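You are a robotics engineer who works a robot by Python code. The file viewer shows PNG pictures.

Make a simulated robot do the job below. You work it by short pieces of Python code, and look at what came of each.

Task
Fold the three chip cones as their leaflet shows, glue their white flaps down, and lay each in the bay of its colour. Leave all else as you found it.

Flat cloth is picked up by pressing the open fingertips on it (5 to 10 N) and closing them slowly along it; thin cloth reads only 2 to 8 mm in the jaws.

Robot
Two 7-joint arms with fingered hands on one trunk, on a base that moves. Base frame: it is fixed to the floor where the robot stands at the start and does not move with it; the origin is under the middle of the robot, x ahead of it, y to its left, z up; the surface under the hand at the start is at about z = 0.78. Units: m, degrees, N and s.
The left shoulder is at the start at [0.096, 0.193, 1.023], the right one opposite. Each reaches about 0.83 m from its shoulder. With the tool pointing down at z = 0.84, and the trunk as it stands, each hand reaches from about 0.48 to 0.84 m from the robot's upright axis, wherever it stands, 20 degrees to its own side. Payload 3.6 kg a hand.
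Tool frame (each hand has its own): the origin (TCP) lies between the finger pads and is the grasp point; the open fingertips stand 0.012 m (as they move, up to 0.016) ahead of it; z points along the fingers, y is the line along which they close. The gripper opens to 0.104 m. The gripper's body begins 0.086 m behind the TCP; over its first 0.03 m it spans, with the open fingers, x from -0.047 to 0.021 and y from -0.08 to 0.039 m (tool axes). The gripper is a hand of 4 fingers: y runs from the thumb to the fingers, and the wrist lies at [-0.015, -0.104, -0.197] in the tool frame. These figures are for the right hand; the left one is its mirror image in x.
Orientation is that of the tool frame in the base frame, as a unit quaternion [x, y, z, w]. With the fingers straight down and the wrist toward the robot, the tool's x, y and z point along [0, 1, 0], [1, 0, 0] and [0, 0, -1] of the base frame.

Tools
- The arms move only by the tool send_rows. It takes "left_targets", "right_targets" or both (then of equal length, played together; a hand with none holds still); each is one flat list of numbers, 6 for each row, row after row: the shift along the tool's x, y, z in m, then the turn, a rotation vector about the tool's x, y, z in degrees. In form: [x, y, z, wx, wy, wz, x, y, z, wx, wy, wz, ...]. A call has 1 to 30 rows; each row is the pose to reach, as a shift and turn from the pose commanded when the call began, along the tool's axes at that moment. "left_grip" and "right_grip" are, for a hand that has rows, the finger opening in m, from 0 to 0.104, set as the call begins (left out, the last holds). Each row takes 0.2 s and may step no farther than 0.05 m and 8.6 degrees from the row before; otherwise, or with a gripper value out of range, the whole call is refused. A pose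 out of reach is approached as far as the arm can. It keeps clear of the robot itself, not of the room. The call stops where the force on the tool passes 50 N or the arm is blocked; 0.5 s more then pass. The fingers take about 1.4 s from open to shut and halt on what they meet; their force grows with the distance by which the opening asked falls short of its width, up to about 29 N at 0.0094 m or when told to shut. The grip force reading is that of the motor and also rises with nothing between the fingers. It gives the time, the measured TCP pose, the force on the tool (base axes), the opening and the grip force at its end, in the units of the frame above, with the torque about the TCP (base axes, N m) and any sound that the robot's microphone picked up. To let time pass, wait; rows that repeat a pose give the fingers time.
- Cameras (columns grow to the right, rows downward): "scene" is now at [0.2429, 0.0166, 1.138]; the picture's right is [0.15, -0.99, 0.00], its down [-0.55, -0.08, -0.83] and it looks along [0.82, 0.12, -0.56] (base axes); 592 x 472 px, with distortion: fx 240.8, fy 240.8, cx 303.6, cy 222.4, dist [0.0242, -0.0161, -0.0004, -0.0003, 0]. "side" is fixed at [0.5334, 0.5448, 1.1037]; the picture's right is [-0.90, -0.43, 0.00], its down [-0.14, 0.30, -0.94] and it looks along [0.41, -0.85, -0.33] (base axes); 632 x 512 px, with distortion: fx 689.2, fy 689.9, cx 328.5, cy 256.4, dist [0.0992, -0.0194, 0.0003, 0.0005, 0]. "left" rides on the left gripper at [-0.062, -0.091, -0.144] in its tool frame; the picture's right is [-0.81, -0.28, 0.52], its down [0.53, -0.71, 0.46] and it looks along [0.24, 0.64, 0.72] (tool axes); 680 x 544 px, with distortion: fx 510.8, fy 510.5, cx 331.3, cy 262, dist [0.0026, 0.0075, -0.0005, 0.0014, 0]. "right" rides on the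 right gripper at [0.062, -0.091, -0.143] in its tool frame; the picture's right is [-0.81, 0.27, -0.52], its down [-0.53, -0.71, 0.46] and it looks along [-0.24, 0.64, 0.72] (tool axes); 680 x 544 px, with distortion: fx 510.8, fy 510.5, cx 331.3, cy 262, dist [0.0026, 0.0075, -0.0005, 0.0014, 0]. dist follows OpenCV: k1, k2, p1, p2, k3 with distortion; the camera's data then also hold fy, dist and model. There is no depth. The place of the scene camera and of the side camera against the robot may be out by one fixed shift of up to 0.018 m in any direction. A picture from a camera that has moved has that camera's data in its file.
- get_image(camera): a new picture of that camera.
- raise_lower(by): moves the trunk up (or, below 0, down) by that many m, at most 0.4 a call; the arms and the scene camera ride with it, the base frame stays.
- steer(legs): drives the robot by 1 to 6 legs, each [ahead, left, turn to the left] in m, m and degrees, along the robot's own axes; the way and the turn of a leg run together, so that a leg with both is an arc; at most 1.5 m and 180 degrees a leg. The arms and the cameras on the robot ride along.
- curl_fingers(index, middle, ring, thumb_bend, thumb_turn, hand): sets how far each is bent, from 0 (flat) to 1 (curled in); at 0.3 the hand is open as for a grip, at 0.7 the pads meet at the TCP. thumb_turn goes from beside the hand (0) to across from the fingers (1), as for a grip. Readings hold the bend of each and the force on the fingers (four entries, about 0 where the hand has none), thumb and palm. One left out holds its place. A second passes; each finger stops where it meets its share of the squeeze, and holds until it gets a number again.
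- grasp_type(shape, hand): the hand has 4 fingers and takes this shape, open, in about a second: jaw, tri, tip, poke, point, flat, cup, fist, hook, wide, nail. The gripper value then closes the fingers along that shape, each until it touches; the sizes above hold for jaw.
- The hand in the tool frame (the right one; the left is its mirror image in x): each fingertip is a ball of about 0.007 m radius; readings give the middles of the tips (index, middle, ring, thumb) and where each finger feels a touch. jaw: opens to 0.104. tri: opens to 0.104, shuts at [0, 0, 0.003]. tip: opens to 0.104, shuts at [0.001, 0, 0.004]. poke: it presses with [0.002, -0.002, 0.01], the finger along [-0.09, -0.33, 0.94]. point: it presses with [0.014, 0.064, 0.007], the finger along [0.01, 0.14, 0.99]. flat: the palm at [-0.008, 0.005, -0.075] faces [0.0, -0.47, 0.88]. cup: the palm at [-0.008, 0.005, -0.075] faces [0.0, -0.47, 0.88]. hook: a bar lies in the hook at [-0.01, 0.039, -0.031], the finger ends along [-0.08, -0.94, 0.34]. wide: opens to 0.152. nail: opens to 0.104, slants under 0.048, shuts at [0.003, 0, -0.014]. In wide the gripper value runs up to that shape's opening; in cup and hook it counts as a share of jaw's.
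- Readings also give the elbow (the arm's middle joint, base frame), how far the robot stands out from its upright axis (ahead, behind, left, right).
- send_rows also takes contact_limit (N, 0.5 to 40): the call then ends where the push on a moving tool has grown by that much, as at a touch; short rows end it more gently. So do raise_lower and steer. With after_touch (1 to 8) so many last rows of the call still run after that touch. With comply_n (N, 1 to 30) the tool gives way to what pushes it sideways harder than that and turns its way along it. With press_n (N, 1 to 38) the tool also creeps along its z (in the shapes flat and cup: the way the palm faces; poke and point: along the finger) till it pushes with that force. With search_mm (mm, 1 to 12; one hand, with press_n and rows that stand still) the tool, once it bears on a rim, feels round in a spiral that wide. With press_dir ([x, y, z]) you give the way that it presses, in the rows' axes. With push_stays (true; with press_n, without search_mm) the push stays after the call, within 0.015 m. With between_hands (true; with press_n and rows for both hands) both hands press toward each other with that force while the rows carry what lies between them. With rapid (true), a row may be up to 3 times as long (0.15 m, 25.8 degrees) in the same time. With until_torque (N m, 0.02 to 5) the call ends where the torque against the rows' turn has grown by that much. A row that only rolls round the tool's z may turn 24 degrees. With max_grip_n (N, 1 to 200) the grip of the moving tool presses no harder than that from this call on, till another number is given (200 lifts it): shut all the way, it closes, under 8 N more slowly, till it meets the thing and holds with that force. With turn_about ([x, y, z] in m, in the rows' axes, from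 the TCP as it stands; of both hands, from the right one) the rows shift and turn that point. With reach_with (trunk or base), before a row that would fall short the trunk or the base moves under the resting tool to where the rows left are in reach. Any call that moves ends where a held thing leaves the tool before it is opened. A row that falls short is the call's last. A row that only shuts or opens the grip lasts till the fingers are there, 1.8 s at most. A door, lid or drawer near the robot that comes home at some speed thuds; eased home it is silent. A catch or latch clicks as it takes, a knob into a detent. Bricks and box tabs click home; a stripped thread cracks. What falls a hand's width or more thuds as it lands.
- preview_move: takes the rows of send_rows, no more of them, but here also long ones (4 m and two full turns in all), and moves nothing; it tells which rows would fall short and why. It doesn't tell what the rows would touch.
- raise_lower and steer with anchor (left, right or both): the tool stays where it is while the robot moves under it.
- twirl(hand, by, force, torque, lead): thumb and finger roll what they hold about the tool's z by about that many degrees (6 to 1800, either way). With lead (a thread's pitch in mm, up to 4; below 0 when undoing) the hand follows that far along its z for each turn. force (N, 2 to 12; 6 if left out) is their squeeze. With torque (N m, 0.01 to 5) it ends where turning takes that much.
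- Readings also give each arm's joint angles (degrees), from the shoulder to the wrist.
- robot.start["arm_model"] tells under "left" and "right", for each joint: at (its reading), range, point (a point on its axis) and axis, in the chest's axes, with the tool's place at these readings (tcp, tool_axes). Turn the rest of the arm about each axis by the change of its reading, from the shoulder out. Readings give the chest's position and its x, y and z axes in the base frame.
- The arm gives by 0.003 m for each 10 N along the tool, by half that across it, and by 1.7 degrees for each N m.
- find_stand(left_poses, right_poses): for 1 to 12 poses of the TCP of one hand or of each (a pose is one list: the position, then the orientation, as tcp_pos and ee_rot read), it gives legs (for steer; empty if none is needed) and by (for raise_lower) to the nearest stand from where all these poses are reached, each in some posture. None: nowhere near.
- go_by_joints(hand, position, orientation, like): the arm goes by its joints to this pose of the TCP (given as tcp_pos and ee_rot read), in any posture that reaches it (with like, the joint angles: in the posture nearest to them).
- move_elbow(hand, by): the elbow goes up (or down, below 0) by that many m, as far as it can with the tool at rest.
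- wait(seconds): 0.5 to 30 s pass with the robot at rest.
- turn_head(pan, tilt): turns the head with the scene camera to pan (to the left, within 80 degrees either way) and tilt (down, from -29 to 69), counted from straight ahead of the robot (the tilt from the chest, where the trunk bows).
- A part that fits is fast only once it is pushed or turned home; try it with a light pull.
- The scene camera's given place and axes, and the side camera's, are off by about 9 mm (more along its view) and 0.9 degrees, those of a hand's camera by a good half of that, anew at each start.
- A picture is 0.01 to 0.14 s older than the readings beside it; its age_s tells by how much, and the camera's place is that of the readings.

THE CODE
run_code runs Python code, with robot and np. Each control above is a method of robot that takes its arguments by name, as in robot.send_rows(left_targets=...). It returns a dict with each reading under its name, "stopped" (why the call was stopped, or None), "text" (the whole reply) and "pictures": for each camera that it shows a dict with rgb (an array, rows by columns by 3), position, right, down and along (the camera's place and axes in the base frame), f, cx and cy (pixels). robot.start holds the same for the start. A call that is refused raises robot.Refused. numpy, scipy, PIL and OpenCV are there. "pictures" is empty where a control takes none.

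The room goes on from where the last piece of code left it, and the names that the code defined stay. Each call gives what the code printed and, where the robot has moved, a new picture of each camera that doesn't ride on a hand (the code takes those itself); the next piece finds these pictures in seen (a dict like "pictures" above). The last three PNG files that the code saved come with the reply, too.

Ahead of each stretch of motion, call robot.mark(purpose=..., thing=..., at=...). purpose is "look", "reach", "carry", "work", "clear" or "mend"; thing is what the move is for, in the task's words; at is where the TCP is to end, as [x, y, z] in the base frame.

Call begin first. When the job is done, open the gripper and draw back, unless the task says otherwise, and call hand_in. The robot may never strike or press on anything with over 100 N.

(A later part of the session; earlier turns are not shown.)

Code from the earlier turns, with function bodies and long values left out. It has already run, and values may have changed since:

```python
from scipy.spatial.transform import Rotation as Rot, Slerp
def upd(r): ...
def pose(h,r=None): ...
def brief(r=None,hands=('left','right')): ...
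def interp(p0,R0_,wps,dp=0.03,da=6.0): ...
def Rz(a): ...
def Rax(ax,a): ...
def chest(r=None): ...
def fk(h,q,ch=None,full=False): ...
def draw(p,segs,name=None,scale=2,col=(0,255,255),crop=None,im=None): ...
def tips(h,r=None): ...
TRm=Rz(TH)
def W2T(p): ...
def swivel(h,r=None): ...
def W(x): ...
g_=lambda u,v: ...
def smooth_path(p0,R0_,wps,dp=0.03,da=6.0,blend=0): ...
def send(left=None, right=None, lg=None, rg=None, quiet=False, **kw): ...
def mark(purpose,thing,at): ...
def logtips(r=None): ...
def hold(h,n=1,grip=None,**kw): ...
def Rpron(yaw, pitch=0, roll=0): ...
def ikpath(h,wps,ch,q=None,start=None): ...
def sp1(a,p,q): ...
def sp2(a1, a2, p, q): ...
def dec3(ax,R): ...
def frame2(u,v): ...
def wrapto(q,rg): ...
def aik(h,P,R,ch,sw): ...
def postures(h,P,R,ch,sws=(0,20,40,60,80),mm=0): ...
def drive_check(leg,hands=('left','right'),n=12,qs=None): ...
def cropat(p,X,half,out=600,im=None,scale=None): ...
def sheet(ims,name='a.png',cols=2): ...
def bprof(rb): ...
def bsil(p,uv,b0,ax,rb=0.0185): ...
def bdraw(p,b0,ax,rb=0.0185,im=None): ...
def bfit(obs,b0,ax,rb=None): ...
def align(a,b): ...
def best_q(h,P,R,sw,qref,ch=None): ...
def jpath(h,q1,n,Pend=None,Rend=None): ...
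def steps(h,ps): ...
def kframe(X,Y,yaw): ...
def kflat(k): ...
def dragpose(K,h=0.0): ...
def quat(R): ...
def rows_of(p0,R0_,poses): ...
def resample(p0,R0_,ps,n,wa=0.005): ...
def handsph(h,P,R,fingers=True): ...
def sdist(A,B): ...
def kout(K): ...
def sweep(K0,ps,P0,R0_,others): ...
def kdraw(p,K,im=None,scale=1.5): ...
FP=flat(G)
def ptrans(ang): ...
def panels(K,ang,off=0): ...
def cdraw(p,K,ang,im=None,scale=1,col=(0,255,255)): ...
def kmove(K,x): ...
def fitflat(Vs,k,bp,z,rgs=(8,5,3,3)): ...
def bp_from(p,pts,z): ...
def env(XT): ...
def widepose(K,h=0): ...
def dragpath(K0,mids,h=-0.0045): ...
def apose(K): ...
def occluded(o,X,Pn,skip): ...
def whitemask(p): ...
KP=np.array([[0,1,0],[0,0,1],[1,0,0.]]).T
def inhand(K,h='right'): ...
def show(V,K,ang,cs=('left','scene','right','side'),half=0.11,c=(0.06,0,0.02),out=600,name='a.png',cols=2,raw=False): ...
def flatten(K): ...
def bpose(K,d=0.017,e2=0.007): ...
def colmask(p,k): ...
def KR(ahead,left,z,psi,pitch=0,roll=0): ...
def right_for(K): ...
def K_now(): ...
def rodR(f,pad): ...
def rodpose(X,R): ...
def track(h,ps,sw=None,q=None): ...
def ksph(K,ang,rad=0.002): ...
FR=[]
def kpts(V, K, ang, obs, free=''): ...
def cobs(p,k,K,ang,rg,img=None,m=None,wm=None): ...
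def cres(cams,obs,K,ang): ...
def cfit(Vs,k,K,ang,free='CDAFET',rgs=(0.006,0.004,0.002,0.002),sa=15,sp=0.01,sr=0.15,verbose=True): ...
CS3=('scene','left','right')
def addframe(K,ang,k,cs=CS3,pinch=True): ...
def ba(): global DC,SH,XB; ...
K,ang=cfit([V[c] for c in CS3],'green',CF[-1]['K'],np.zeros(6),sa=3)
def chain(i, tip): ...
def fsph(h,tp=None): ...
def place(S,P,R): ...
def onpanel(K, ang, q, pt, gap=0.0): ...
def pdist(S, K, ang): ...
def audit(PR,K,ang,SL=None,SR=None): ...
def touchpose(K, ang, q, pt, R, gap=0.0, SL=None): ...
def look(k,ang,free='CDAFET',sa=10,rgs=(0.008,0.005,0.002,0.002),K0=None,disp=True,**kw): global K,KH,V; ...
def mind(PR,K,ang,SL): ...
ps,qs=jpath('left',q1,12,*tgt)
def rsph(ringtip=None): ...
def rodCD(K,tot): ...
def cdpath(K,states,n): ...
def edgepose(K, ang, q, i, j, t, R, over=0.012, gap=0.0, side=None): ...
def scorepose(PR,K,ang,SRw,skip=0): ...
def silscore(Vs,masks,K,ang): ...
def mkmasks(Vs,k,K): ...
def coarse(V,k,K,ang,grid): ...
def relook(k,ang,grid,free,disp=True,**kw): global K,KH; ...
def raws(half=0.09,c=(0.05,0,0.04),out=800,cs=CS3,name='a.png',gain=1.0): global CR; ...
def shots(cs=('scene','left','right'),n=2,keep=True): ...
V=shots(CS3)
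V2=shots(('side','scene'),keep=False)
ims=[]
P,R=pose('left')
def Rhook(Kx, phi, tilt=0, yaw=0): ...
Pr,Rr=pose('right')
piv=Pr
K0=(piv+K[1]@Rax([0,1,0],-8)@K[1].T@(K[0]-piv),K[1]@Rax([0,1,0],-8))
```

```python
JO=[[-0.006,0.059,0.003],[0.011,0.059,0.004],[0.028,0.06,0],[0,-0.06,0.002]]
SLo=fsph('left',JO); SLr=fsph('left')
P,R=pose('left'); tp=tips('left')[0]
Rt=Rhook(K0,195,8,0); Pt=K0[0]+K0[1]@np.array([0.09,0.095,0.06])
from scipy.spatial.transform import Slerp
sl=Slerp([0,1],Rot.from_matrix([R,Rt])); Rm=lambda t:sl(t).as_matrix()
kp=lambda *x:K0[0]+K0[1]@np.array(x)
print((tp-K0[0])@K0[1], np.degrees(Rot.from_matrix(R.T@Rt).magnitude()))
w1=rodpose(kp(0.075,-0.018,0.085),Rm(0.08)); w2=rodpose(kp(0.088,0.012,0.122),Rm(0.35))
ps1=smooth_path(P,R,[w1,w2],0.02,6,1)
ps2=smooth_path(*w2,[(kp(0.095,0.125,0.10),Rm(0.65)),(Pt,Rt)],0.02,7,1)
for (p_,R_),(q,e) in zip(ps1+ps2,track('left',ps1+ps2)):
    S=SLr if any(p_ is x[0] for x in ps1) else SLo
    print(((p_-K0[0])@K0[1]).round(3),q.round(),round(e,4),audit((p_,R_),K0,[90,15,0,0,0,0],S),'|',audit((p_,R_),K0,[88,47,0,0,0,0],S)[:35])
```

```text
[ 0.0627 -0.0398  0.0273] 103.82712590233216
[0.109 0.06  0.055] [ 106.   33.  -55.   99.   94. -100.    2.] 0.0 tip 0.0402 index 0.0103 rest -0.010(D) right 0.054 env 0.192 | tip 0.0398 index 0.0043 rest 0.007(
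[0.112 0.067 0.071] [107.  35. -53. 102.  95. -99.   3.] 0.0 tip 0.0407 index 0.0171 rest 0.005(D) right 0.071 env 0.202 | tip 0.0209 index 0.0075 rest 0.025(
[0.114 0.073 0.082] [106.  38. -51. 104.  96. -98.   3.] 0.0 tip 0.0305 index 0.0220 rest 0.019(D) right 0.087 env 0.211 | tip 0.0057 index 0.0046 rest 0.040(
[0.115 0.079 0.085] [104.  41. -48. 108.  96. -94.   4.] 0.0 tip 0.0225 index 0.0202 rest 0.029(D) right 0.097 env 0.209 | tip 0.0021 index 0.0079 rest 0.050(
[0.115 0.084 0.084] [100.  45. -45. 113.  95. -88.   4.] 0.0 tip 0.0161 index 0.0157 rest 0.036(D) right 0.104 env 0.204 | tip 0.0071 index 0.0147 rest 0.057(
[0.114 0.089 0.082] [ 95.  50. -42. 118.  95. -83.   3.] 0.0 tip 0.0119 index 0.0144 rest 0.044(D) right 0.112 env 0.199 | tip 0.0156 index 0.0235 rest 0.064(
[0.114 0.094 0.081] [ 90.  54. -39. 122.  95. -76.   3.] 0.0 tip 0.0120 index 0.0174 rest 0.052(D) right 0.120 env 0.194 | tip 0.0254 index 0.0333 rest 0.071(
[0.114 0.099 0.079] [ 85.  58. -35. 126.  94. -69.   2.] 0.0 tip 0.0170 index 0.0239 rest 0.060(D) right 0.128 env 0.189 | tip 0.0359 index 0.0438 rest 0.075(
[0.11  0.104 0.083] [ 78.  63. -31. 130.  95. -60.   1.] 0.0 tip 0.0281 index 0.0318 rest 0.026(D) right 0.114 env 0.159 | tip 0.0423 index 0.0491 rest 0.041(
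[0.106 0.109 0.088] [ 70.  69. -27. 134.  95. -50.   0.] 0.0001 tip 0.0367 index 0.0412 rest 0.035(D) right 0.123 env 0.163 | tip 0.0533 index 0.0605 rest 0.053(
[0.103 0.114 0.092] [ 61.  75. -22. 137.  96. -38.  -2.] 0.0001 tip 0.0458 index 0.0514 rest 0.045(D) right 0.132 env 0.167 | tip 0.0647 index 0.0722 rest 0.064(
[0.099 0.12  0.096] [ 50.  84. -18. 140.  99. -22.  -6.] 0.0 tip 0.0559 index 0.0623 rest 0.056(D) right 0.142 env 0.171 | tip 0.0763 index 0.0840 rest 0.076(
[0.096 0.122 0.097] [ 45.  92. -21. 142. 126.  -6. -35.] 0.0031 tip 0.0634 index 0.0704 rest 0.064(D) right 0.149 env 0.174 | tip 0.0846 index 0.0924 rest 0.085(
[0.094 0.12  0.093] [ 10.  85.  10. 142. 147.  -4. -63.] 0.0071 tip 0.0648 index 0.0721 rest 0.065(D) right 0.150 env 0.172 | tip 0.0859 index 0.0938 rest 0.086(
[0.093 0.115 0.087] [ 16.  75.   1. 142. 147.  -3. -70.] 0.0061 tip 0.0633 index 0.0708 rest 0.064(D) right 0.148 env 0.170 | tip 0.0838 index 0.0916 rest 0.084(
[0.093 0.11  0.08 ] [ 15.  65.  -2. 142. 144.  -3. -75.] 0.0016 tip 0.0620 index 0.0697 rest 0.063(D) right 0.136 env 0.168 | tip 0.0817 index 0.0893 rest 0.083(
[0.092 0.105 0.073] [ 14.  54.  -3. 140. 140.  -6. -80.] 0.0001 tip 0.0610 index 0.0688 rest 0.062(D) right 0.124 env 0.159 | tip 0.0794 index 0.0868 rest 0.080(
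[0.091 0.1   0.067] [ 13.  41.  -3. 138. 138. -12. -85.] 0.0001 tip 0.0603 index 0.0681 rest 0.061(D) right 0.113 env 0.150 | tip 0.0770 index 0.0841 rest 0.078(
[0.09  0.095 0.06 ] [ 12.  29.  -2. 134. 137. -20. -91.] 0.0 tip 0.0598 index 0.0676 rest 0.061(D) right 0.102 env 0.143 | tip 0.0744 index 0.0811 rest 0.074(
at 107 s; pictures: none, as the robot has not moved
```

```python
def jline(h,q0,q1,n,A=None,B=None):
    f0=fk(h,q0); f1=fk(h,q1); out=[]
    for t in np.linspace(0,1,n+1)[1:]:
        s=0.5*t+0.5*(3*t*t-2*t**3); P,R=fk(h,q0+(q1-q0)*s)
        out.append((P+((A[0]-f0[0])*(1-s) if A else 0)+((B[0]-f1[0])*s if B else 0),R))
    if B: out[-1]=B
    return out
Rt=Rhook(K0,195,10,-20); Pt=kp(0.105,0.08,0.065)
sl=Slerp([0,1],Rot.from_matrix([R,Rt]))
w1=rodpose(kp(0.078,-0.018,0.085),Rm(0.08)); w2=rodpose(kp(0.092,0.008,0.120),Rm(0.33))
ps1=smooth_path(P,R,[w1,w2],0.02,6,1); q2=track('left',ps1)[-1][0]
print(postures('left',Pt,Rt,chest(),sws=(50,60,70,80,90)))
q3=best_q('left',Pt,Rt,80,q2); ps2=jline('left',q2,q3,12,w2,(Pt,Rt))
for (p_,R_),(q,e) in zip(ps1+ps2,track('left',ps1+ps2)):
    S=SLr if any(p_ is x[0] for x in ps1) else SLo
    print(((p_-K0[0])@K0[1]).round(3),q.round(),round(e,4),audit((p_,R_),K0,[90,15,0,0,0,0],S),'|',audit((p_,R_),K0,[88,47,0,0,0,0],S)[:35])
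print(robot.preview_move(left_targets=rows_of(P,R,ps1+ps2))['text'])
```

```text
[(50, [30, 42, -10, 119, 155, -36, -90], 9), (50, [30, 42, -10, 119, -25, 36, 90], 25), (60, [33, 50, -18, 119, -8, 33, 75], 25), (70, [38, 57, -28, 119, 10, 34, 59], 25), (80, [48, 64, -42, 119, -154, -36, -135], 10), (80, [48, 64, -42, 119, 26, 36, 45], 25), (90, [64, 69, -62, 119, -140, -41, -147], 24), (90, [64, 69, -62, 119, 40, 41, 33], 25)]
[0.11  0.06  0.055] [ 106.   32.  -55.   99.   94. -100.    1.] 0.0 tip 0.0402 index 0.0109 rest -0.009(D) right 0.055 env 0.191 | tip 0.0396 index 0.0047 rest 0.007(
[0.115 0.066 0.071] [ 107.   35.  -53.  100.   96. -100.    1.] 0.0 tip 0.0404 index 0.0181 rest 0.005(D) right 0.072 env 0.200 | tip 0.0205 index 0.0079 rest 0.025(
[0.119 0.072 0.082] [106.  37. -51. 102.  97. -98.   1.] 0.0 tip 0.0302 index 0.0229 rest 0.019(D) right 0.088 env 0.209 | tip 0.0057 index 0.0052 rest 0.040(
[0.121 0.077 0.085] [104.  40. -48. 104.  98. -95.  -0.] 0.0 tip 0.0227 index 0.0209 rest 0.028(D) right 0.098 env 0.206 | tip 0.0029 index 0.0088 rest 0.049(
[0.122 0.081 0.084] [100.  44. -45. 108.  99. -91.  -1.] 0.0 tip 0.0172 index 0.0171 rest 0.034(D) right 0.105 env 0.201 | tip 0.0075 index 0.0151 rest 0.055(
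[0.123 0.085 0.082] [ 96.  47. -42. 111. 100. -86.  -3.] 0.0 tip 0.0136 index 0.0161 rest 0.041(D) right 0.113 env 0.195 | tip 0.0151 index 0.0230 rest 0.061(
[0.124 0.089 0.081] [ 92.  50. -39. 113. 101. -81.  -5.] 0.0 tip 0.0134 index 0.0185 rest 0.048(D) right 0.120 env 0.189 | tip 0.0239 index 0.0318 rest 0.067(
[0.125 0.093 0.08 ] [ 87.  53. -36. 115. 102. -76.  -7.] 0.0 tip 0.0172 index 0.0239 rest 0.055(D) right 0.128 env 0.183 | tip 0.0332 index 0.0412 rest 0.073(
[0.135 0.078 0.073] [ 85.  54. -36. 116.  98. -70.  -5.] 0.0 tip 0.0027 index 0.0057 rest 0.001(D) right 0.114 env 0.138 | tip 0.0191 index 0.0255 rest 0.017(
[0.151 0.059 0.066] [ 82.  54. -35. 116.  93. -63.  -1.] 0.0 tip 0.0039 index 0.0052 rest 0.020(D) right 0.130 env 0.130 | tip 0.0116 index 0.0176 rest 0.024(
[0.169 0.041 0.059] [ 77.  54. -35. 116.  86. -55.   3.] 0.0 tip 0.0348 index 0.0340 rest 0.050(D) right 0.152 env 0.123 | tip 0.0328 index 0.0352 rest 0.049(
[0.188 0.027 0.055] [ 73.  54. -33. 116.  79. -45.   7.] 0.0001 tip 0.0625 index 0.0607 rest 0.058(E) right 0.161 env 0.117 | tip 0.0601 index 0.0609 rest 0.058(
[0.204 0.017 0.054] [ 67.  54. -31. 117.  72. -36.  11.] 0.0 tip 0.0824 index 0.0793 rest 0.046(T) right 0.166 env 0.112 | tip 0.0811 index 0.0814 rest 0.046(
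[0.211 0.014 0.057] [ 61.  53. -29. 117.  67. -26.  11.] 0.0 tip 0.0913 index 0.0881 rest 0.039(T) right 0.168 env 0.107 | tip 0.0918 index 0.0920 rest 0.039(
[0.209 0.016 0.061] [ 56.  54. -28. 117.  70. -15.   6.] 0.0 tip 0.0880 index 0.0865 rest 0.034(T) right 0.165 env 0.093 | tip 0.0907 index 0.0915 rest 0.034(
[0.196 0.023 0.065] [ 66.  64. -49. 118.  76.   8.   4.] 0.0001 tip 0.0739 index 0.0741 rest 0.032(T) right 0.155 env 0.081 | tip 0.0800 index 0.0821 rest 0.032(
[0.175 0.035 0.068] [ 72.  68. -62. 118.  65.  21.  15.] 0.0 tip 0.0544 index 0.0569 rest 0.033(E) right 0.139 env 0.074 | tip 0.0657 index 0.0701 rest 0.033(
[0.15  0.05  0.068] [ 73.  69. -66. 118.  56.  31.  22.] 0.0002 tip 0.0412 index 0.0469 rest 0.042(E) right 0.123 env 0.073 | tip 0.0587 index 0.0653 rest 0.042(
[0.125 0.066 0.067] [ 72.  70. -70. 118.  49.  38.  26.] 0.0 tip 0.0418 index 0.0493 rest 0.041(D) right 0.110 env 0.076 | tip 0.0639 index 0.0711 rest 0.053(
[0.105 0.08  0.065] [ 72.  70. -72. 119.  44.  43.  29.] 0.0 tip 0.0489 index 0.0568 rest 0.045(D) right 0.104 env 0.081 | tip 0.0697 index 0.0767 rest 0.063(
every row is in reach
left fingertips at the last pose, as now bent (base frame): [[0.614, 0.066, 1.102], [0.641, 0.108, 1.004], [0.657, 0.105, 1.0], [0.583, 0.082, 1.007]]
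at 107 s; pictures: scene, side
```

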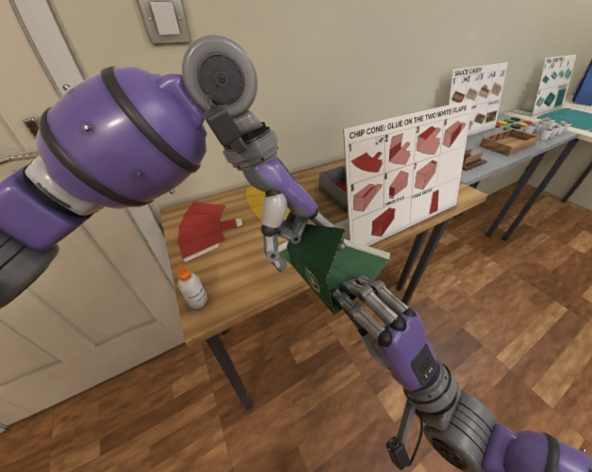

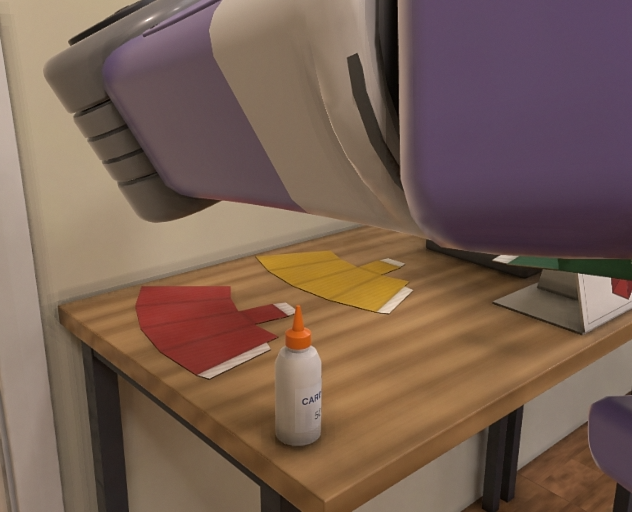

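```python
Rt=Rhook(K0,200,10,-10); Pt=kp(0.108,0.07,0.068)
sl=Slerp([0,1],Rot.from_matrix([R,Rt]))
w1=rodpose(kp(0.078,-0.018,0.085),Rm(0.08)); w2=rodpose(kp(0.094,0.006,0.118),Rm(0.33))
ps1=smooth_path(P,R,[w1,w2],0.02,6,1); q2=track('left',ps1)[-1][0]
print(postures('left',Pt,Rt,chest(),sws=(50,60,70,80,90)))
ps2=smooth_path(*w2,[(kp(0.125,0.085,0.078),Rm(0.65)),(Pt,Rt)],0.02,7,1)
for (p_,R_),(q,e) in zip(ps1+ps2,track('left',ps1+ps2)):
    S=SLr if any(p_ is x[0] for x in ps1) else SLo
    print(((p_-K0[0])@K0[1]).round(3),q.round(),round(e,4),audit((p_,R_),K0,[90,15,0,0,0,0],S),'|',audit((p_,R_),K0,[88,47,0,0,0,0],S)[:35])
print(robot.preview_move(left_targets=rows_of(P,R,ps1+ps2))['text'])
```

```text
[(50, [27, 42, -9, 127, 142, -21, -80], 17), (50, [27, 42, -9, 127, -38, 21, 100], 17), (60, [30, 51, -16, 127, -10, 17, 74], 17), (70, [35, 59, -26, 127, -157, -18, -136], 7), (70, [35, 59, -26, 127, 23, 18, 44], 17), (80, [45, 66, -40, 127, -134, -24, -157], 15), (80, [45, 66, -40, 127, 46, 24, 23], 17), (90, [64, 72, -62, 127, -119, -31, -169], 3), (90, [64, 72, -62, 127, 61, 31, 11], 17)]
[0.11  0.06  0.056] [ 107.   32.  -55.   99.   94. -100.    2.] 0.0 tip 0.0402 index 0.0109 rest -0.010(D) right 0.055 env 0.191 | tip 0.0396 index 0.0047 rest 0.007(
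[0.114 0.067 0.071] [ 107.   35.  -53.  100.   95. -100.    2.] 0.0 tip 0.0404 index 0.0181 rest 0.006(D) right 0.072 env 0.201 | tip 0.0205 index 0.0079 rest 0.025(
[0.118 0.072 0.083] [106.  37. -51. 102.  97. -98.   2.] 0.0 tip 0.0303 index 0.0229 rest 0.019(D) right 0.088 env 0.209 | tip 0.0058 index 0.0052 rest 0.041(
[0.12  0.077 0.086] [104.  40. -48. 105.  97. -95.   2.] 0.0 tip 0.0230 index 0.0212 rest 0.028(D) right 0.099 env 0.207 | tip 0.0030 index 0.0087 rest 0.050(
[0.121 0.081 0.084] [101.  44. -46. 109.  97. -91.   1.] 0.0 tip 0.0178 index 0.0176 rest 0.035(D) right 0.105 env 0.202 | tip 0.0072 index 0.0146 rest 0.055(
[0.122 0.085 0.083] [ 97.  47. -43. 112.  98. -86.   0.] 0.0 tip 0.0142 index 0.0164 rest 0.041(D) right 0.113 env 0.197 | tip 0.0143 index 0.0221 rest 0.061(
[0.123 0.09  0.082] [ 93.  51. -40. 115.  98. -81.  -1.] 0.0 tip 0.0137 index 0.0184 rest 0.048(D) right 0.120 env 0.192 | tip 0.0226 index 0.0305 rest 0.067(
[0.124 0.094 0.081] [ 89.  54. -37. 118.  99. -75.  -3.] 0.0 tip 0.0168 index 0.0231 rest 0.055(D) right 0.128 env 0.186 | tip 0.0314 index 0.0394 rest 0.073(
[0.124 0.092 0.08 ] [ 83.  57. -34. 121.  99. -68.  -5.] 0.0 tip 0.0171 index 0.0202 rest 0.013(D) right 0.113 env 0.147 | tip 0.0322 index 0.0387 rest 0.030(
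[0.124 0.09  0.08 ] [ 77.  60. -30. 123. 100. -60.  -7.] 0.0 tip 0.0180 index 0.0222 rest 0.015(D) right 0.118 env 0.144 | tip 0.0359 index 0.0428 rest 0.034(
[0.125 0.088 0.079] [ 70.  62. -27. 125. 101. -52. -10.] 0.0 tip 0.0196 index 0.0254 rest 0.018(D) right 0.123 env 0.143 | tip 0.0399 index 0.0472 rest 0.038(
[0.125 0.087 0.079] [ 63.  64. -23. 126. 103. -44. -14.] 0.0 tip 0.0225 index 0.0294 rest 0.021(D) right 0.128 env 0.141 | tip 0.0442 index 0.0518 rest 0.042(
[0.124 0.085 0.078] [ 55.  64. -20. 127. 105. -36. -20.] 0.0001 tip 0.0259 index 0.0334 rest 0.025(D) right 0.133 env 0.139 | tip 0.0482 index 0.0561 rest 0.046(
[0.122 0.082 0.076] [ 47.  63. -15. 129. 108. -30. -27.] 0.0001 tip 0.0286 index 0.0364 rest 0.028(D) right 0.136 env 0.139 | tip 0.0513 index 0.0593 rest 0.050(
[0.118 0.079 0.074] [ 39.  58. -11. 129. 112. -26. -35.] 0.0002 tip 0.0309 index 0.0389 rest 0.031(D) right 0.133 env 0.137 | tip 0.0539 index 0.0619 rest 0.052(
[0.115 0.076 0.072] [ 33.  51.  -7. 129. 115. -25. -44.] 0.0002 tip 0.0334 index 0.0413 rest 0.033(D) right 0.122 env 0.125 | tip 0.0566 index 0.0644 rest 0.055(
[0.111 0.073 0.07 ] [ 29.  42.  -4. 128. 118. -27. -53.] 0.0001 tip 0.0358 index 0.0437 rest 0.036(D) right 0.111 env 0.115 | tip 0.0591 index 0.0667 rest 0.058(
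[0.108 0.07  0.068] [ 26.  32.  -2. 127. 121. -30. -63.] 0.0001 tip 0.0382 index 0.0460 rest 0.038(D) right 0.101 env 0.106 | tip 0.0614 index 0.0687 rest 0.057(
every row is in reach
left fingertips at the last pose, as now bent (base frame): [[0.612, 0.049, 1.106], [0.635, 0.103, 1.013], [0.651, 0.103, 1.009], [0.581, 0.068, 1.011]]
at 107 s; pictures: scene, side
```

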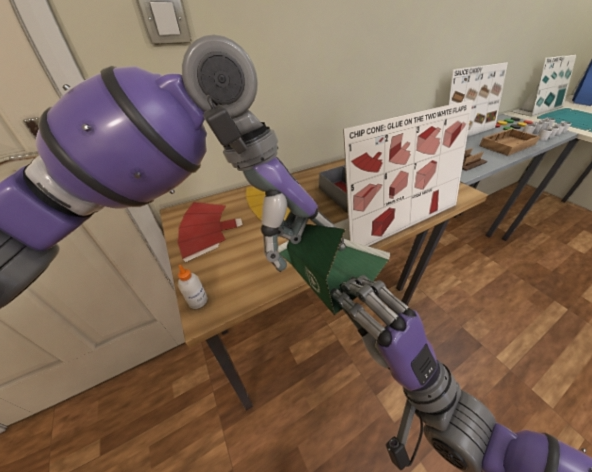

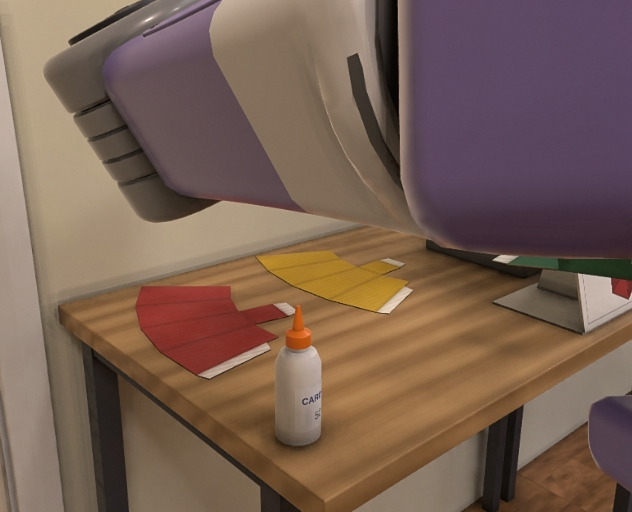

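```python
mark('mend','green chip cone',Pt)
r=send(left=ps1)
if not r['stopped'] and max(r['left_finger forces'])<0.8:
    r=send(left=ps2,lg=0.104)
V=shots(CS3); K=K0
a=relook('green',[88,20,0,0,0,0],dict(C=range(60,110,5),D=range(0,60,5)),'CD',half=0.12)
print(swivel('left'))
```

```text
t 109.0 stopped: None
  left p [0.6219, 0.0763, 1.0161] q [0.963, -0.244, -0.102, 0.059] F [-0.5, -0.1, 1.4] open 0.0829 gf 0.1 ff [0.0, 0.1, 0.0, 0.1, 0.0, 0.1] J [88.1, 53.5, -36.3, 118.7, 97.9, -76.0, -2.3] elb [0.7894, 0.4195, 1.0378]
  > left joints allow a turn about the tool's z of: [170.0, -200.0]
t 111.4 stopped: None
  left p [0.6056, 0.059, 1.0051] q [0.794, -0.11, -0.193, 0.566] F [0.3, 0.3, 0.9] open 0.1034 gf 0.0 ff [0.0, 0.0, 0.0, 0.1, 0.1, 0.0] J [25.4, 30.4, -0.7, 126.7, 120.2, -31.3, -62.0] elb [0.6176, 0.5161, 0.858]
  > left joints allow a turn about the tool's z of: [180.0, -40.0]
coarse [(5779, [75.0, 25.0, 0.0, 0.0, 0.0, 0.0]), (5849, [75.0, 30.0, 0.0, 0.0, 0.0, 0.0]), (5876, [75.0, 35.0, 0.0, 0.0, 0.0, 0.0])]
fit [36, 23, 63] inl 0.89 ang {'C': 76.4, 'D': 27.2, 'A': 0.0, 'F': 0.0, 'E': 0.0, 'T': 0.0} sd [0.2 0.2 0.2 1.1 2.2]
in hand (array([ 0.0177,  0.0036, -0.0003]), array([-0.7,  4.7,  4.5]))
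36
at 111 s; pictures: scene, side, a.png
```

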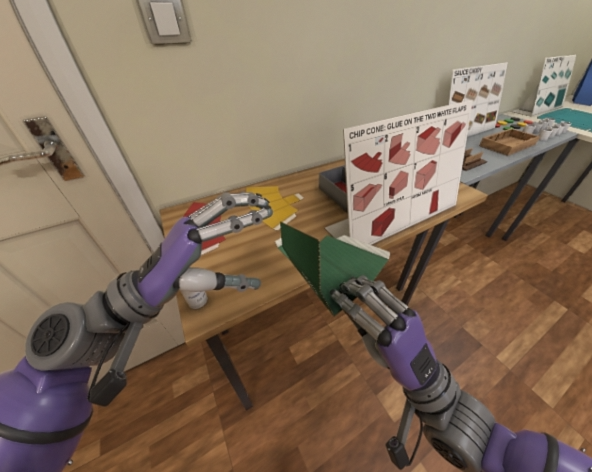

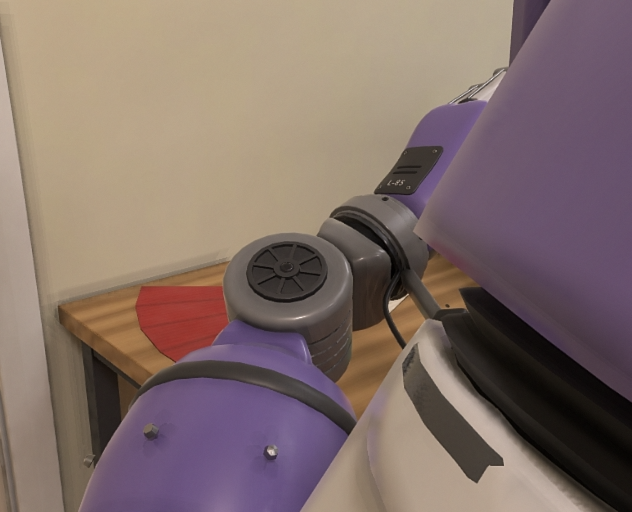

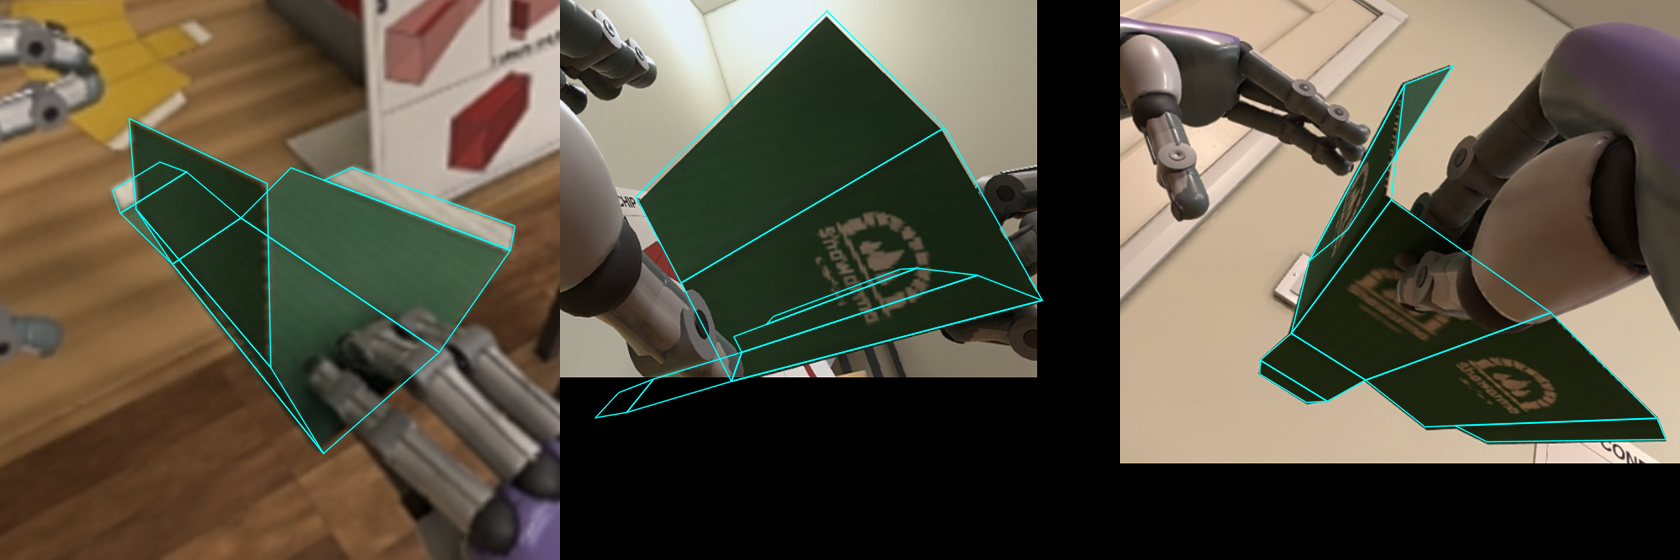

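```python
AF=[89.4,89.4,89.4,89.4,84,84]
def jawtips(g,h='left'):
    y=g/2+0.007; zz=0.004+0.004*np.sin(np.pi*g/0.104); s=-1 if h=='left' else 1
    return [[0.006*s,y,zz-0.0005],[-0.011*s,y,zz],[-0.028*s,y+0.001,zz-0.004],[0,-y-0.001,zz-0.0015]]
kp=lambda *x:K[0]+K[1]@np.array(x)
def hookpose(g,e2tip,phi,tilt,e1=0.08,gap=0.003,yaw=-8):
    R=Rhook(K,phi,tilt,yaw); Rk=K[1].T@R; T=np.array(jawtips(g))@Rk.T
    return kp(e1-T[0,0]-0.006,e2tip-T[0,1],-0.0015-0.008-gap-T[3,2]),R
def section(a,e1):
    Q=panels((np.zeros(3),np.eye(3)),a)['D']; f=lambda p,q:(p+(q-p)*(e1-p[0])/(q[0]-p[0]))[1:]
    return f(Q[0],Q[1]).round(3),f(Q[3],Q[2]).round(3)
print(section(a,0.08),section(a,0.09))
for g,e2t,phi,tilt,e1 in ((0.104,0.008,190,12,0.092),(0.075,-0.006,190,10,0.086),(0.045,-0.004,192,6,0.082),(0.02,0.002,195,2,0.08),(0.0,0.005,195,0,0.08)):
    PR=hookpose(g,e2t,phi,tilt,e1); S,tag=fsph('left',jawtips(g)); Sp=place(S,*PR)
    ok=[]
    for c in range(30,100,4):
        for d in range(26,178,3):
            dd=pdist(Sp,K,[c,d,0,0,0,0]); e=section([c,d,0,0,0,0],e1)[1]
            if min(dd['C'].min(),dd['D'].min())>-0.0005 and e[1]<((PR[0]-K[0])@K[1])[2]+g/2+0.012 and e[1]>0: ok.append(((c-76)**2+0.46*d*d,c,d)); break
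    ok.sort(); print(g,((PR[0]-K[0])@K[1]).round(3),[(c,d) for _,c,d in ok[:4]],'tips',((Sp[[9,19,29,38],:3]-K[0])@K[1]).round(3).tolist(),'right',round(sdist(Sp,place(fsph('right')[0],*pose('right'))),3),track('left',[PR])[0][0].round())
I=(np.zeros(3),np.eye(3))
for d in (0.018,0.025,0.03,0.035,0.04):
  for e2 in (0.004,0.008,0.012):
    tp=jawtips(0.0,'right'); tp[2]=[-0.028,0.050,0.002]; S,tag=fsph('right',tp); Sp=place(S,np.array([d,e2,0]),Rax([0,1,0],-3)@KP.T if False else Rax([0,1,0],-3)@KP); dd=pdist(Sp,I,AF)
    print(d,e2,'ring tip',Sp[29,:3].round(3),{k:round(dd[k][tag<3].min(),4) for k in 'CAD'})
```

```text
(array([0.037, 0.049]), array([0.024, 0.102])) (array([0.035, 0.047]), array([0.023, 0.098]))
0.104 [0.082 0.022 0.046] [(90, 26), (74, 35), (86, 32), (70, 35)] tips [[0.086, 0.008, 0.103], [0.102, 0.005, 0.1], [0.12, 0.007, 0.098], [0.071, 0.032, -0.012]] right 0.041 [ 24.   8.  -5. 118. 123. -37. -83.]
0.075 [0.08  0.008 0.033] [(98, 50), (94, 56), (90, 65), (86, 71)] tips [[0.08, -0.006, 0.076], [0.096, -0.009, 0.073], [0.114, -0.007, 0.071], [0.073, 0.012, -0.012]] right 0.037 [ 25.   5.  -6. 114. 123. -39. -87.]
0.045 [0.081 0.009 0.018] [(86, 116), (90, 116), (78, 119), (82, 119)] tips [[0.076, -0.004, 0.046], [0.093, -0.007, 0.044], [0.11, -0.006, 0.044], [0.078, 0.009, -0.012]] right 0.041 [ 26.   6.  -5. 113. 123. -41. -90.]
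0.02 [0.081 0.011 0.006] [(50, 155), (42, 152), (46, 155), (38, 152)] tips [[0.074, 0.002, 0.021], [0.091, -0.001, 0.021], [0.108, 0.0, 0.022], [0.08, 0.011, -0.013]] right 0.042 [ 26.   8.  -6. 112. 121. -42. -92.]
0.0 [ 0.081  0.009 -0.004] [(34, 173), (30, 173)] tips [[0.074, 0.005, 0.002], [0.091, 0.002, 0.002], [0.108, 0.003, 0.004], [0.081, 0.009, -0.012]] right 0.038 [ 26.   7.  -5. 110. 121. -45. -95.]
0.018 0.004 ring tip [ 0.017 -0.024  0.05 ] {'C': np.float64(0.0132), 'A': np.float64(0.0006), 'D': np.float64(0.0049)}
0.018 0.008 ring tip [ 0.017 -0.02   0.05 ] {'C': np.float64(0.0092), 'A': np.float64(0.0046), 'D': np.float64(0.0049)}
0.018 0.012 ring tip [ 0.017 -0.016  0.05 ] {'C': np.float64(0.0053), 'A': np.float64(0.0085), 'D': np.float64(0.0049)}
0.025 0.004 ring tip [ 0.024 -0.024  0.05 ] {'C': np.float64(0.0125), 'A': np.float64(-0.0003), 'D': np.float64(0.0032)}
0.025 0.008 ring tip [ 0.024 -0.02   0.05 ] {'C': np.float64(0.0085), 'A': np.float64(0.0037), 'D': np.float64(0.0032)}
0.025 0.012 ring tip [ 0.024 -0.016  0.05 ] {'C': np.float64(0.0045), 'A': np.float64(0.0076), 'D': np.float64(0.0032)}
0.03 0.004 ring tip [ 0.029 -0.024  0.05 ] {'C': np.float64(0.0119), 'A': np.float64(-0.0009), 'D': np.float64(0.0022)}
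0.03 0.008 ring tip [ 0.029 -0.02   0.05 ] {'C': np.float64(0.0079), 'A': np.float64(0.0031), 'D': np.float64(0.0022)}
0.03 0.012 ring tip [ 0.029 -0.016  0.05 ] {'C': np.float64(0.0039), 'A': np.float64(0.0071), 'D': np.float64(0.0022)}
0.035 0.004 ring tip [ 0.034 -0.024  0.05 ] {'C': np.float64(0.0113), 'A': np.float64(-0.0014), 'D': np.float64(0.0011)}
0.035 0.008 ring tip [ 0.034 -0.02   0.05 ] {'C': np.float64(0.0073), 'A': np.float64(0.0026), 'D': np.float64(0.0011)}
0.035 0.012 ring tip [ 0.034 -0.016  0.05 ] {'C': np.float64(0.0034), 'A': np.float64(0.0065), 'D': np.float64(0.0011)}
0.04 0.004 ring tip [ 0.039 -0.024  0.05 ] {'C': np.float64(0.0108), 'A': np.float64(-0.002), 'D': np.float64(0.0001)}
0.04 0.008 ring tip [ 0.039 -0.02   0.05 ] {'C': np.float64(0.0068), 'A': np.float64(0.002), 'D': np.float64(0.0001)}
0.04 0.012 ring tip [ 0.039 -0.016  0.05 ] {'C': np.float64(0.0028), 'A': np.float64(0.006), 'D': np.float64(0.0001)}
at 111 s; pictures: none, as the robot has not moved
```

```python
A_=hookpose(0.104,0.006,197,12,0.092,gap=-0.011); B_=hookpose(0.104,0.003,192,12,0.090,gap=0.004)
ps=smooth_path(*pose('left'),[A_,B_],0.015,5,0.5)
for PR in ps: print(((PR[0]-K[0])@K[1]).round(3),audit(PR,K,a,SLo))
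mark('reach','green chip cone',B_[0])
r=send(left=ps)
C_=hookpose(0.075,-0.006,190,10,0.086)
if not r['stopped']:
    mark('work','green chip cone',C_[0])
    r=send(left=interp(*pose('left'),[C_],0.007,3),lg=0.075,max_grip_n=10)
V=shots(CS3); a=relook('green',[80,75,0,0,0,0],dict(C=range(55,110,5),D=range(40,110,5)),'CD',half=0.12)
```

```text
Traceback (most recent call last):
  File "code88", line 2, in <module>
    ps=smooth_path(*pose('left'),[A_,B_],0.015,5,0.5)
  File "code20", line 5, in smooth_path
    for _ in range(blend):
             ~~~~~^^^^^^^
TypeError: 'float' object cannot be interpreted as an integer
at 111 s; pictures: none, as the robot has not moved
```

```python
ps=smooth_path(*pose('left'),[A_,B_],0.015,5,0)
for PR in ps: print(((PR[0]-K[0])@K[1]).round(3),audit(PR,K,a,SLo))
mark('reach','green chip cone',B_[0])
r=send(left=ps)
C_=hookpose(0.075,-0.006,190,10,0.086)
if not r['stopped']:
    mark('work','green chip cone',C_[0])
    r=send(left=interp(*pose('left'),[C_],0.007,3),lg=0.075,max_grip_n=10)
V=shots(CS3); a=relook('green',[80,75,0,0,0,0],dict(C=range(55,110,5),D=range(40,110,5)),'CD',half=0.12)
```

```text
[0.103 0.059 0.072] tip 0.0245 index 0.0303 rest 0.027(D) right 0.087 env 0.104
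[0.096 0.048 0.067] tip 0.0169 index 0.0210 rest 0.020(D) right 0.073 env 0.104
[0.09  0.038 0.063] tip 0.0129 index 0.0136 rest 0.017(D) right 0.060 env 0.103
[0.083 0.027 0.058] tip 0.0147 index 0.0102 rest 0.008(C) right 0.047 env 0.104
[0.082 0.023 0.051] tip 0.0131 index 0.0038 rest 0.004(C) right 0.042 env 0.100
[0.08  0.019 0.044] tip 0.0132 index -0.0021 rest 0.005(B) right 0.040 env 0.090
t 113.1 stopped: None
  left p [0.5624, 0.0119, 0.9783] q [0.743, -0.066, -0.21, 0.632] F [-0.8, -0.3, 1.3] open 0.1034 gf 0.1 ff [1.2, 0.0, 0.1, 0.0, 0.1, 0.1] J [24.8, 11.7, -7.9, 119.2, 123.6, -32.4, -81.6] elb [0.5352, 0.4653, 0.8211]
  > left joints allow a turn about the tool's z of: [220.0, -80.0]
t 114.0 stopped: None
  left p [0.5626, 0.0034, 0.9699] q [0.733, -0.069, -0.199, 0.646] F [-0.1, -0.4, 1.1] open 0.0932 gf 6.9 ff [0.9, 0.0, 0.0, 0.0, 0.2, 0.1] J [25.6, 9.6, -8.3, 115.1, 128.0, -35.2, -89.5] elb [0.5256, 0.4602, 0.8189]
  > left joints allow a turn about the tool's z of: [320.0, -90.0]
coarse [(5667, [70.0, 70.0, 0.0, 0.0, 0.0, 0.0]), (5858, [70.0, 75.0, 0.0, 0.0, 0.0, 0.0]), (5876, [65.0, 80.0, 0.0, 0.0, 0.0, 0.0])]
fit [32, 42, 39] inl 0.97 ang {'C': 65.5, 'D': 75.7, 'A': 0.0, 'F': 0.0, 'E': 0.0, 'T': 0.0} sd [0.2 0.2 0.3 0.8 1.8]
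in hand (array([ 0.0168,  0.0028, -0.0017]), array([-1.3,  4.3,  5.6]))
at 115 s; pictures: scene, side, a.png
```

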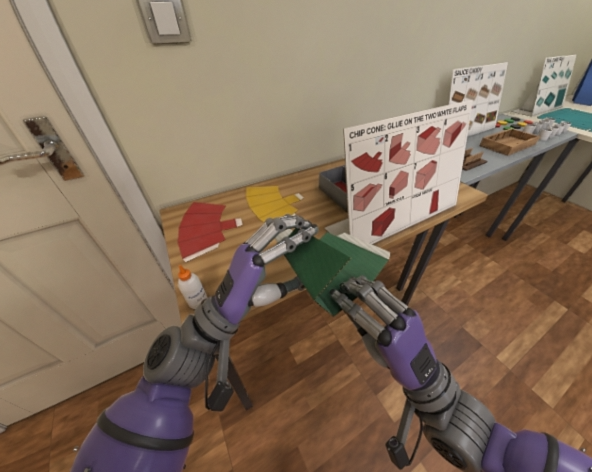

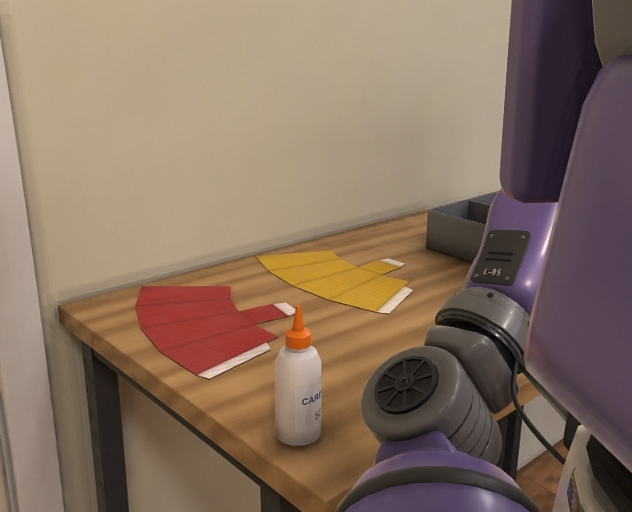

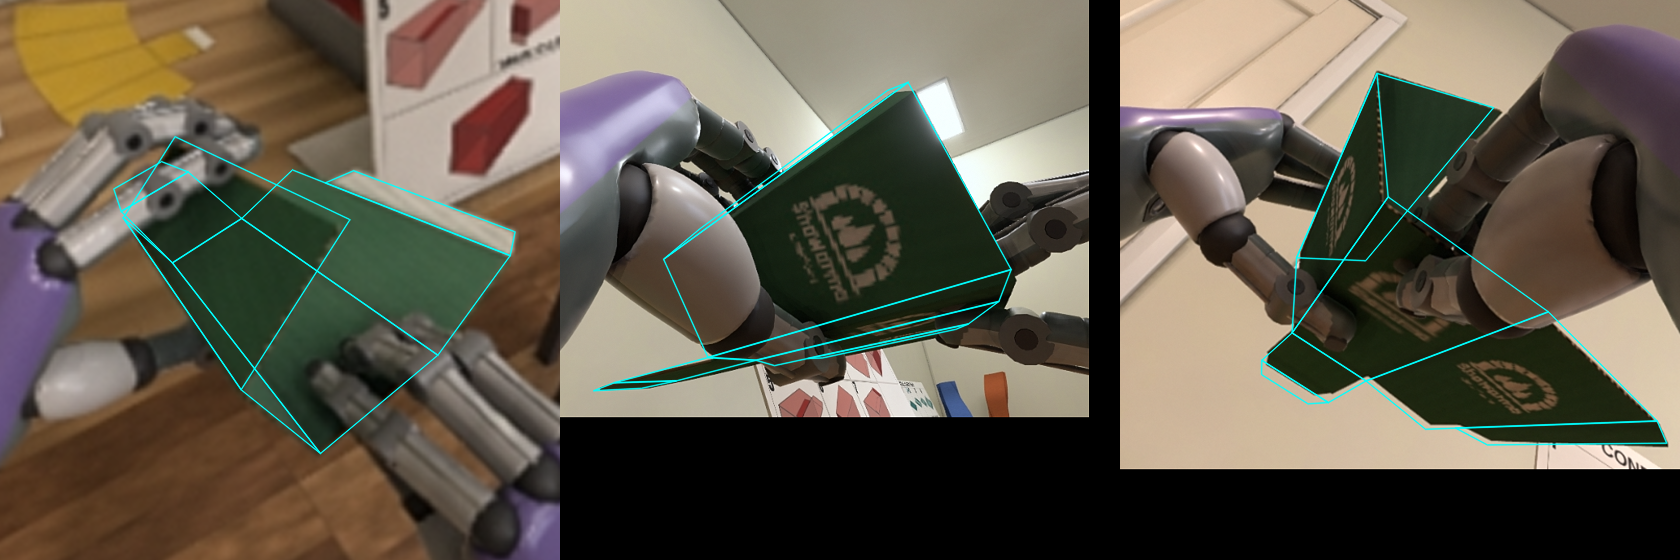

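```python
FP0={k:v.copy() for k,v in FP.items()}
def setD(dw):
    Q=FP0['D'].copy()
    for i,j in ((2,1),(3,0)): u=Q[j]-Q[i]; Q[i]=Q[i]+u/np.linalg.norm(u)*dw
    FP['D']=Q
r=upd(robot.wait(seconds=0.5)); brief(r); print(r['left_fingertips'],r['left_touch'],r['left_bend'])
V=shots(CS3)
for dw in (0,0.002,0.003,0.004,0.005):
    setD(dw); print(dw); cfit([V[c] for c in CS3],'green',K,a,free='CD',sa=8,rgs=(0.005,0.003,0.002,0.002))
setD(0.003); a=relook('green',a,dict(C=range(55,80,5),D=range(65,110,5)),'CD',half=0.1)
```

```text
t 116.1 stopped: None
  left p [0.5624, 0.003, 0.9697] q [0.733, -0.069, -0.199, 0.646] F [-0.3, -1.2, -0.2] open 0.0607 gf 1.5 ff [0.0, 0.2, 0.3, 0.0, 1.0, 0.1] J [25.6, 9.5, -8.3, 115.0, 128.0, -35.2, -89.6] elb [0.5261, 0.4538, 0.8173]
  right p [0.4981, 0.01, 0.9393] q [0.496, 0.482, 0.41, 0.594] F [0.9, 0.7, 0.0] open 0.0 gf 21.8 ff [15.0, 3.2, 3.8, 0.1, 21.7, 0.1] J [37.9, 44.5, -48.6, 112.1, 31.5, 47.1, -9.4] elb [0.0249, 0.0589, 0.8934]
[[-0.0059, 0.0394, 0.0053], [0.0112, 0.0373, 0.003], [0.027, 0.0379, -0.0003], [0.0005, -0.0352, 0.0033]] [None, None, [0.0265, 0.0324, -0.0041], [-0.0018, -0.0292, 0.0027]] [0.45, 0.47, 0.47, 0.48, 1.0]
0
fit [32, 25, 36] inl 0.91 ang {'C': 63.4, 'D': 84.3, 'A': 0.0, 'F': 0.0, 'E': 0.0, 'T': 0.0} sd [0.2 0.2 0.2 0.6 7.5]
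0.002
fit [32, 23, 32] inl 0.96 ang {'C': 63.5, 'D': 83.1, 'A': 0.0, 'F': 0.0, 'E': 0.0, 'T': 0.0} sd [0.3 0.2 0.2 0.7 1. ]
0.003
fit [33, 31, 37] inl 0.89 ang {'C': 63.3, 'D': 88.7, 'A': 0.0, 'F': 0.0, 'E': 0.0, 'T': 0.0} sd [0.2 0.2 0.2 0.6 4.5]
0.004
fit [33, 26, 37] inl 0.89 ang {'C': 63.3, 'D': 82.3, 'A': 0.0, 'F': 0.0, 'E': 0.0, 'T': 0.0} sd [0.2 0.2 0.2 0.6 8.6]
0.005
fit [33, 27, 35] inl 0.88 ang {'C': 63.3, 'D': 79.6, 'A': 0.0, 'F': 0.0, 'E': 0.0, 'T': 0.0} sd [0.2 0.2 0.2 0.6 7.7]
coarse [(5471, [65.0, 85.0, 0.0, 0.0, 0.0, 0.0]), (5474, [65.0, 90.0, 0.0, 0.0, 0.0, 0.0]), (5503, [65.0, 95.0, 0.0, 0.0, 0.0, 0.0])]
fit [35, 33, 38] inl 0.88 ang {'C': 63.2, 'D': 95.4, 'A': 0.0, 'F': 0.0, 'E': 0.0, 'T': 0.0} sd [0.2 0.2 0.2 0.6 1.9]
in hand (array([0.0174, 0.0038, 0.002 ]), array([-0.6, -1.8,  3.6]))
at 116 s; pictures: scene, side, a.png
```

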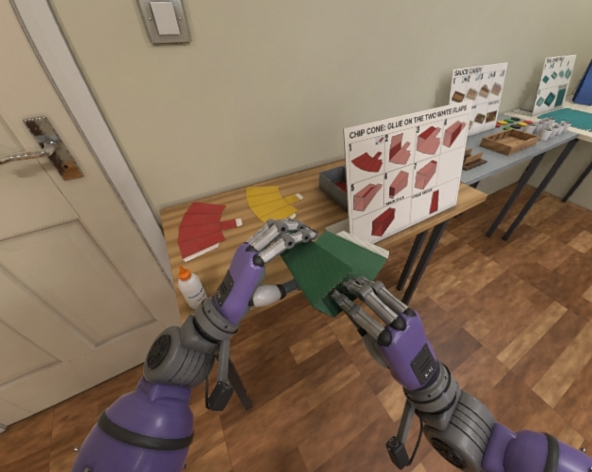

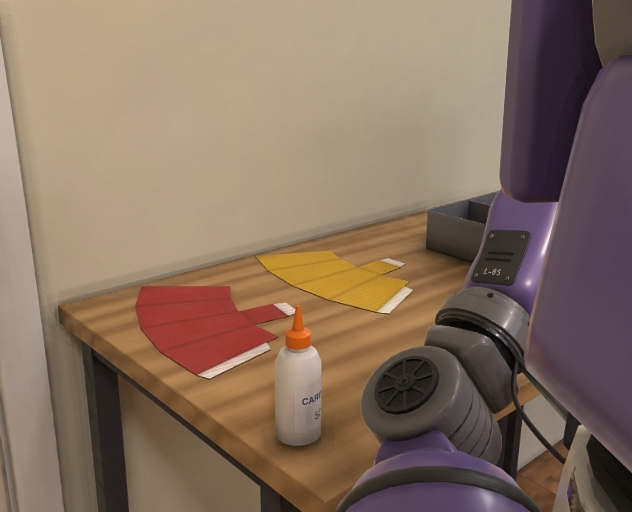

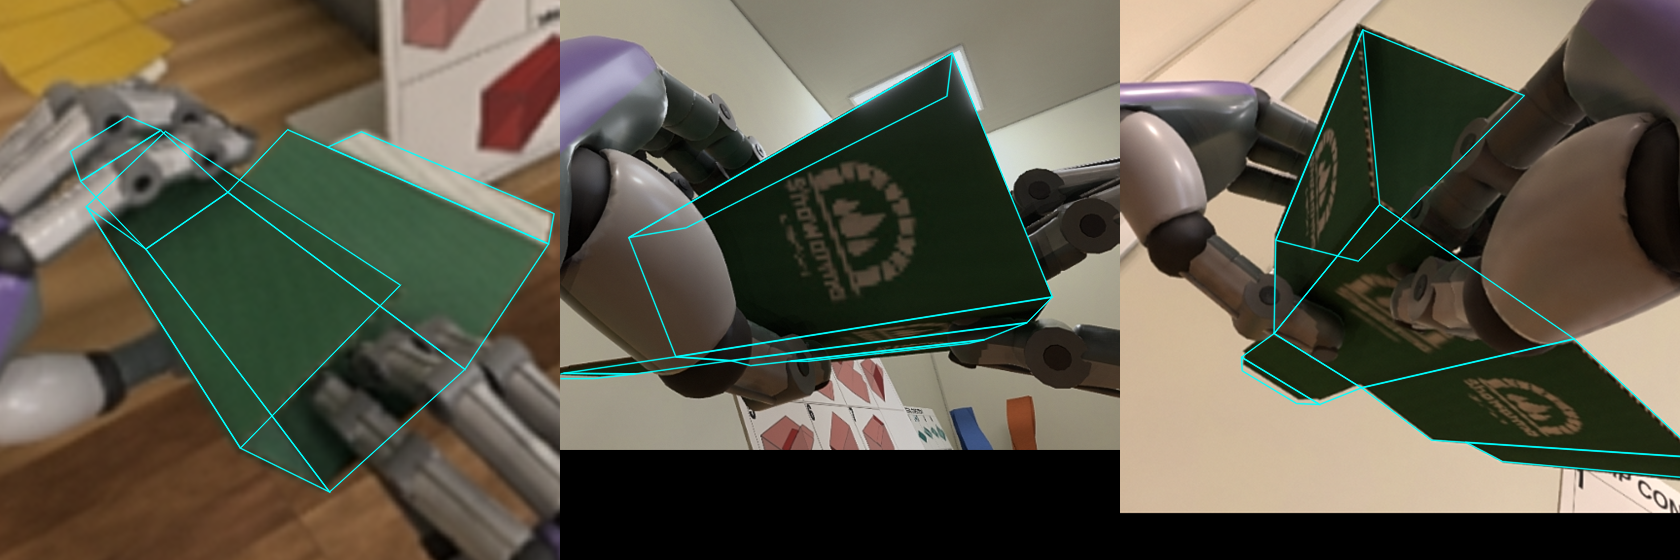

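```python
def pitchK(K,d,roll=0):
    piv=pose('right')[0]; M=K[1]@Rax([0,1,0],d)@Rax([1,0,0],roll)@K[1].T; return piv+M@(K[0]-piv),M@K[1]
K=pitchK(K,4)
D_=hookpose(0.035,-0.003,193,4,0.082,gap=0.002); E_=hookpose(0.02,0.002,195,1,0.08,gap=0.002)
mark('work','green chip cone',E_[0])
ps=interp(*pose('left'),[D_,E_],0.005,2); print(len(ps))
r=send(left=ps+[ps[-1]]*2,lg=0.024); print(r['left_fingertips'],r['left_touch'],r['right_finger forces'])
V=shots(CS3); a=relook('green',[55,140,0,0,0,0],dict(C=range(35,80,5),D=range(110,175,5)),'CDE',half=0.1)
```

```text
7
t 118.9 stopped: stopped in row 9 (left hand): the held thing left the tool; the commanded pose is now the measured one
  left p [0.5636, 0.0051, 0.9417] q [0.749, -0.135, -0.111, 0.639] F [0.2, -0.5, -0.4] open 0.0236 gf 0.1 ff [0.4, 0.0, 0.1, 0.0, 0.0, 0.0] J [26.5, 13.1, -8.8, 112.1, 128.4, -40.0, -100.3] elb [0.5445, 0.4651, 0.8216]
  > left joints allow a turn about the tool's z of: [300.0, -100.0]
  > stopped in row 9 (left hand): the held thing left the tool; the commanded pose is now the measured one
[[-0.0056, 0.0206, 0.0036], [0.0115, 0.0188, 0.0045], [0.0281, 0.0203, -0.0006], [0.0005, -0.0201, 0.0027]] [[-0.0068, 0.0169, -0.0041], None, None, None] [14.7, 3.2, 3.8, 0.1, 22.1, 0.1]
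coarse [(3925, [50.0, 155.0, 0.0, 0.0, 0.0, 0.0]), (3953, [50.0, 150.0, 0.0, 0.0, 0.0, 0.0]), (4017, [50.0, 145.0, 0.0, 0.0, 0.0, 0.0])]
fit [41, 33, 62] inl 0.93 ang {'C': 48.0, 'D': 153.0, 'A': 0.0, 'F': 0.0, 'E': -4.8, 'T': 0.0} sd [0.2 0.2 0.2 0.7 0.7 0.8]
in hand (array([0.0171, 0.0041, 0.0015]), array([-1.3, -1.1,  3.9]))
at 119 s; pictures: scene, side, a.png
```

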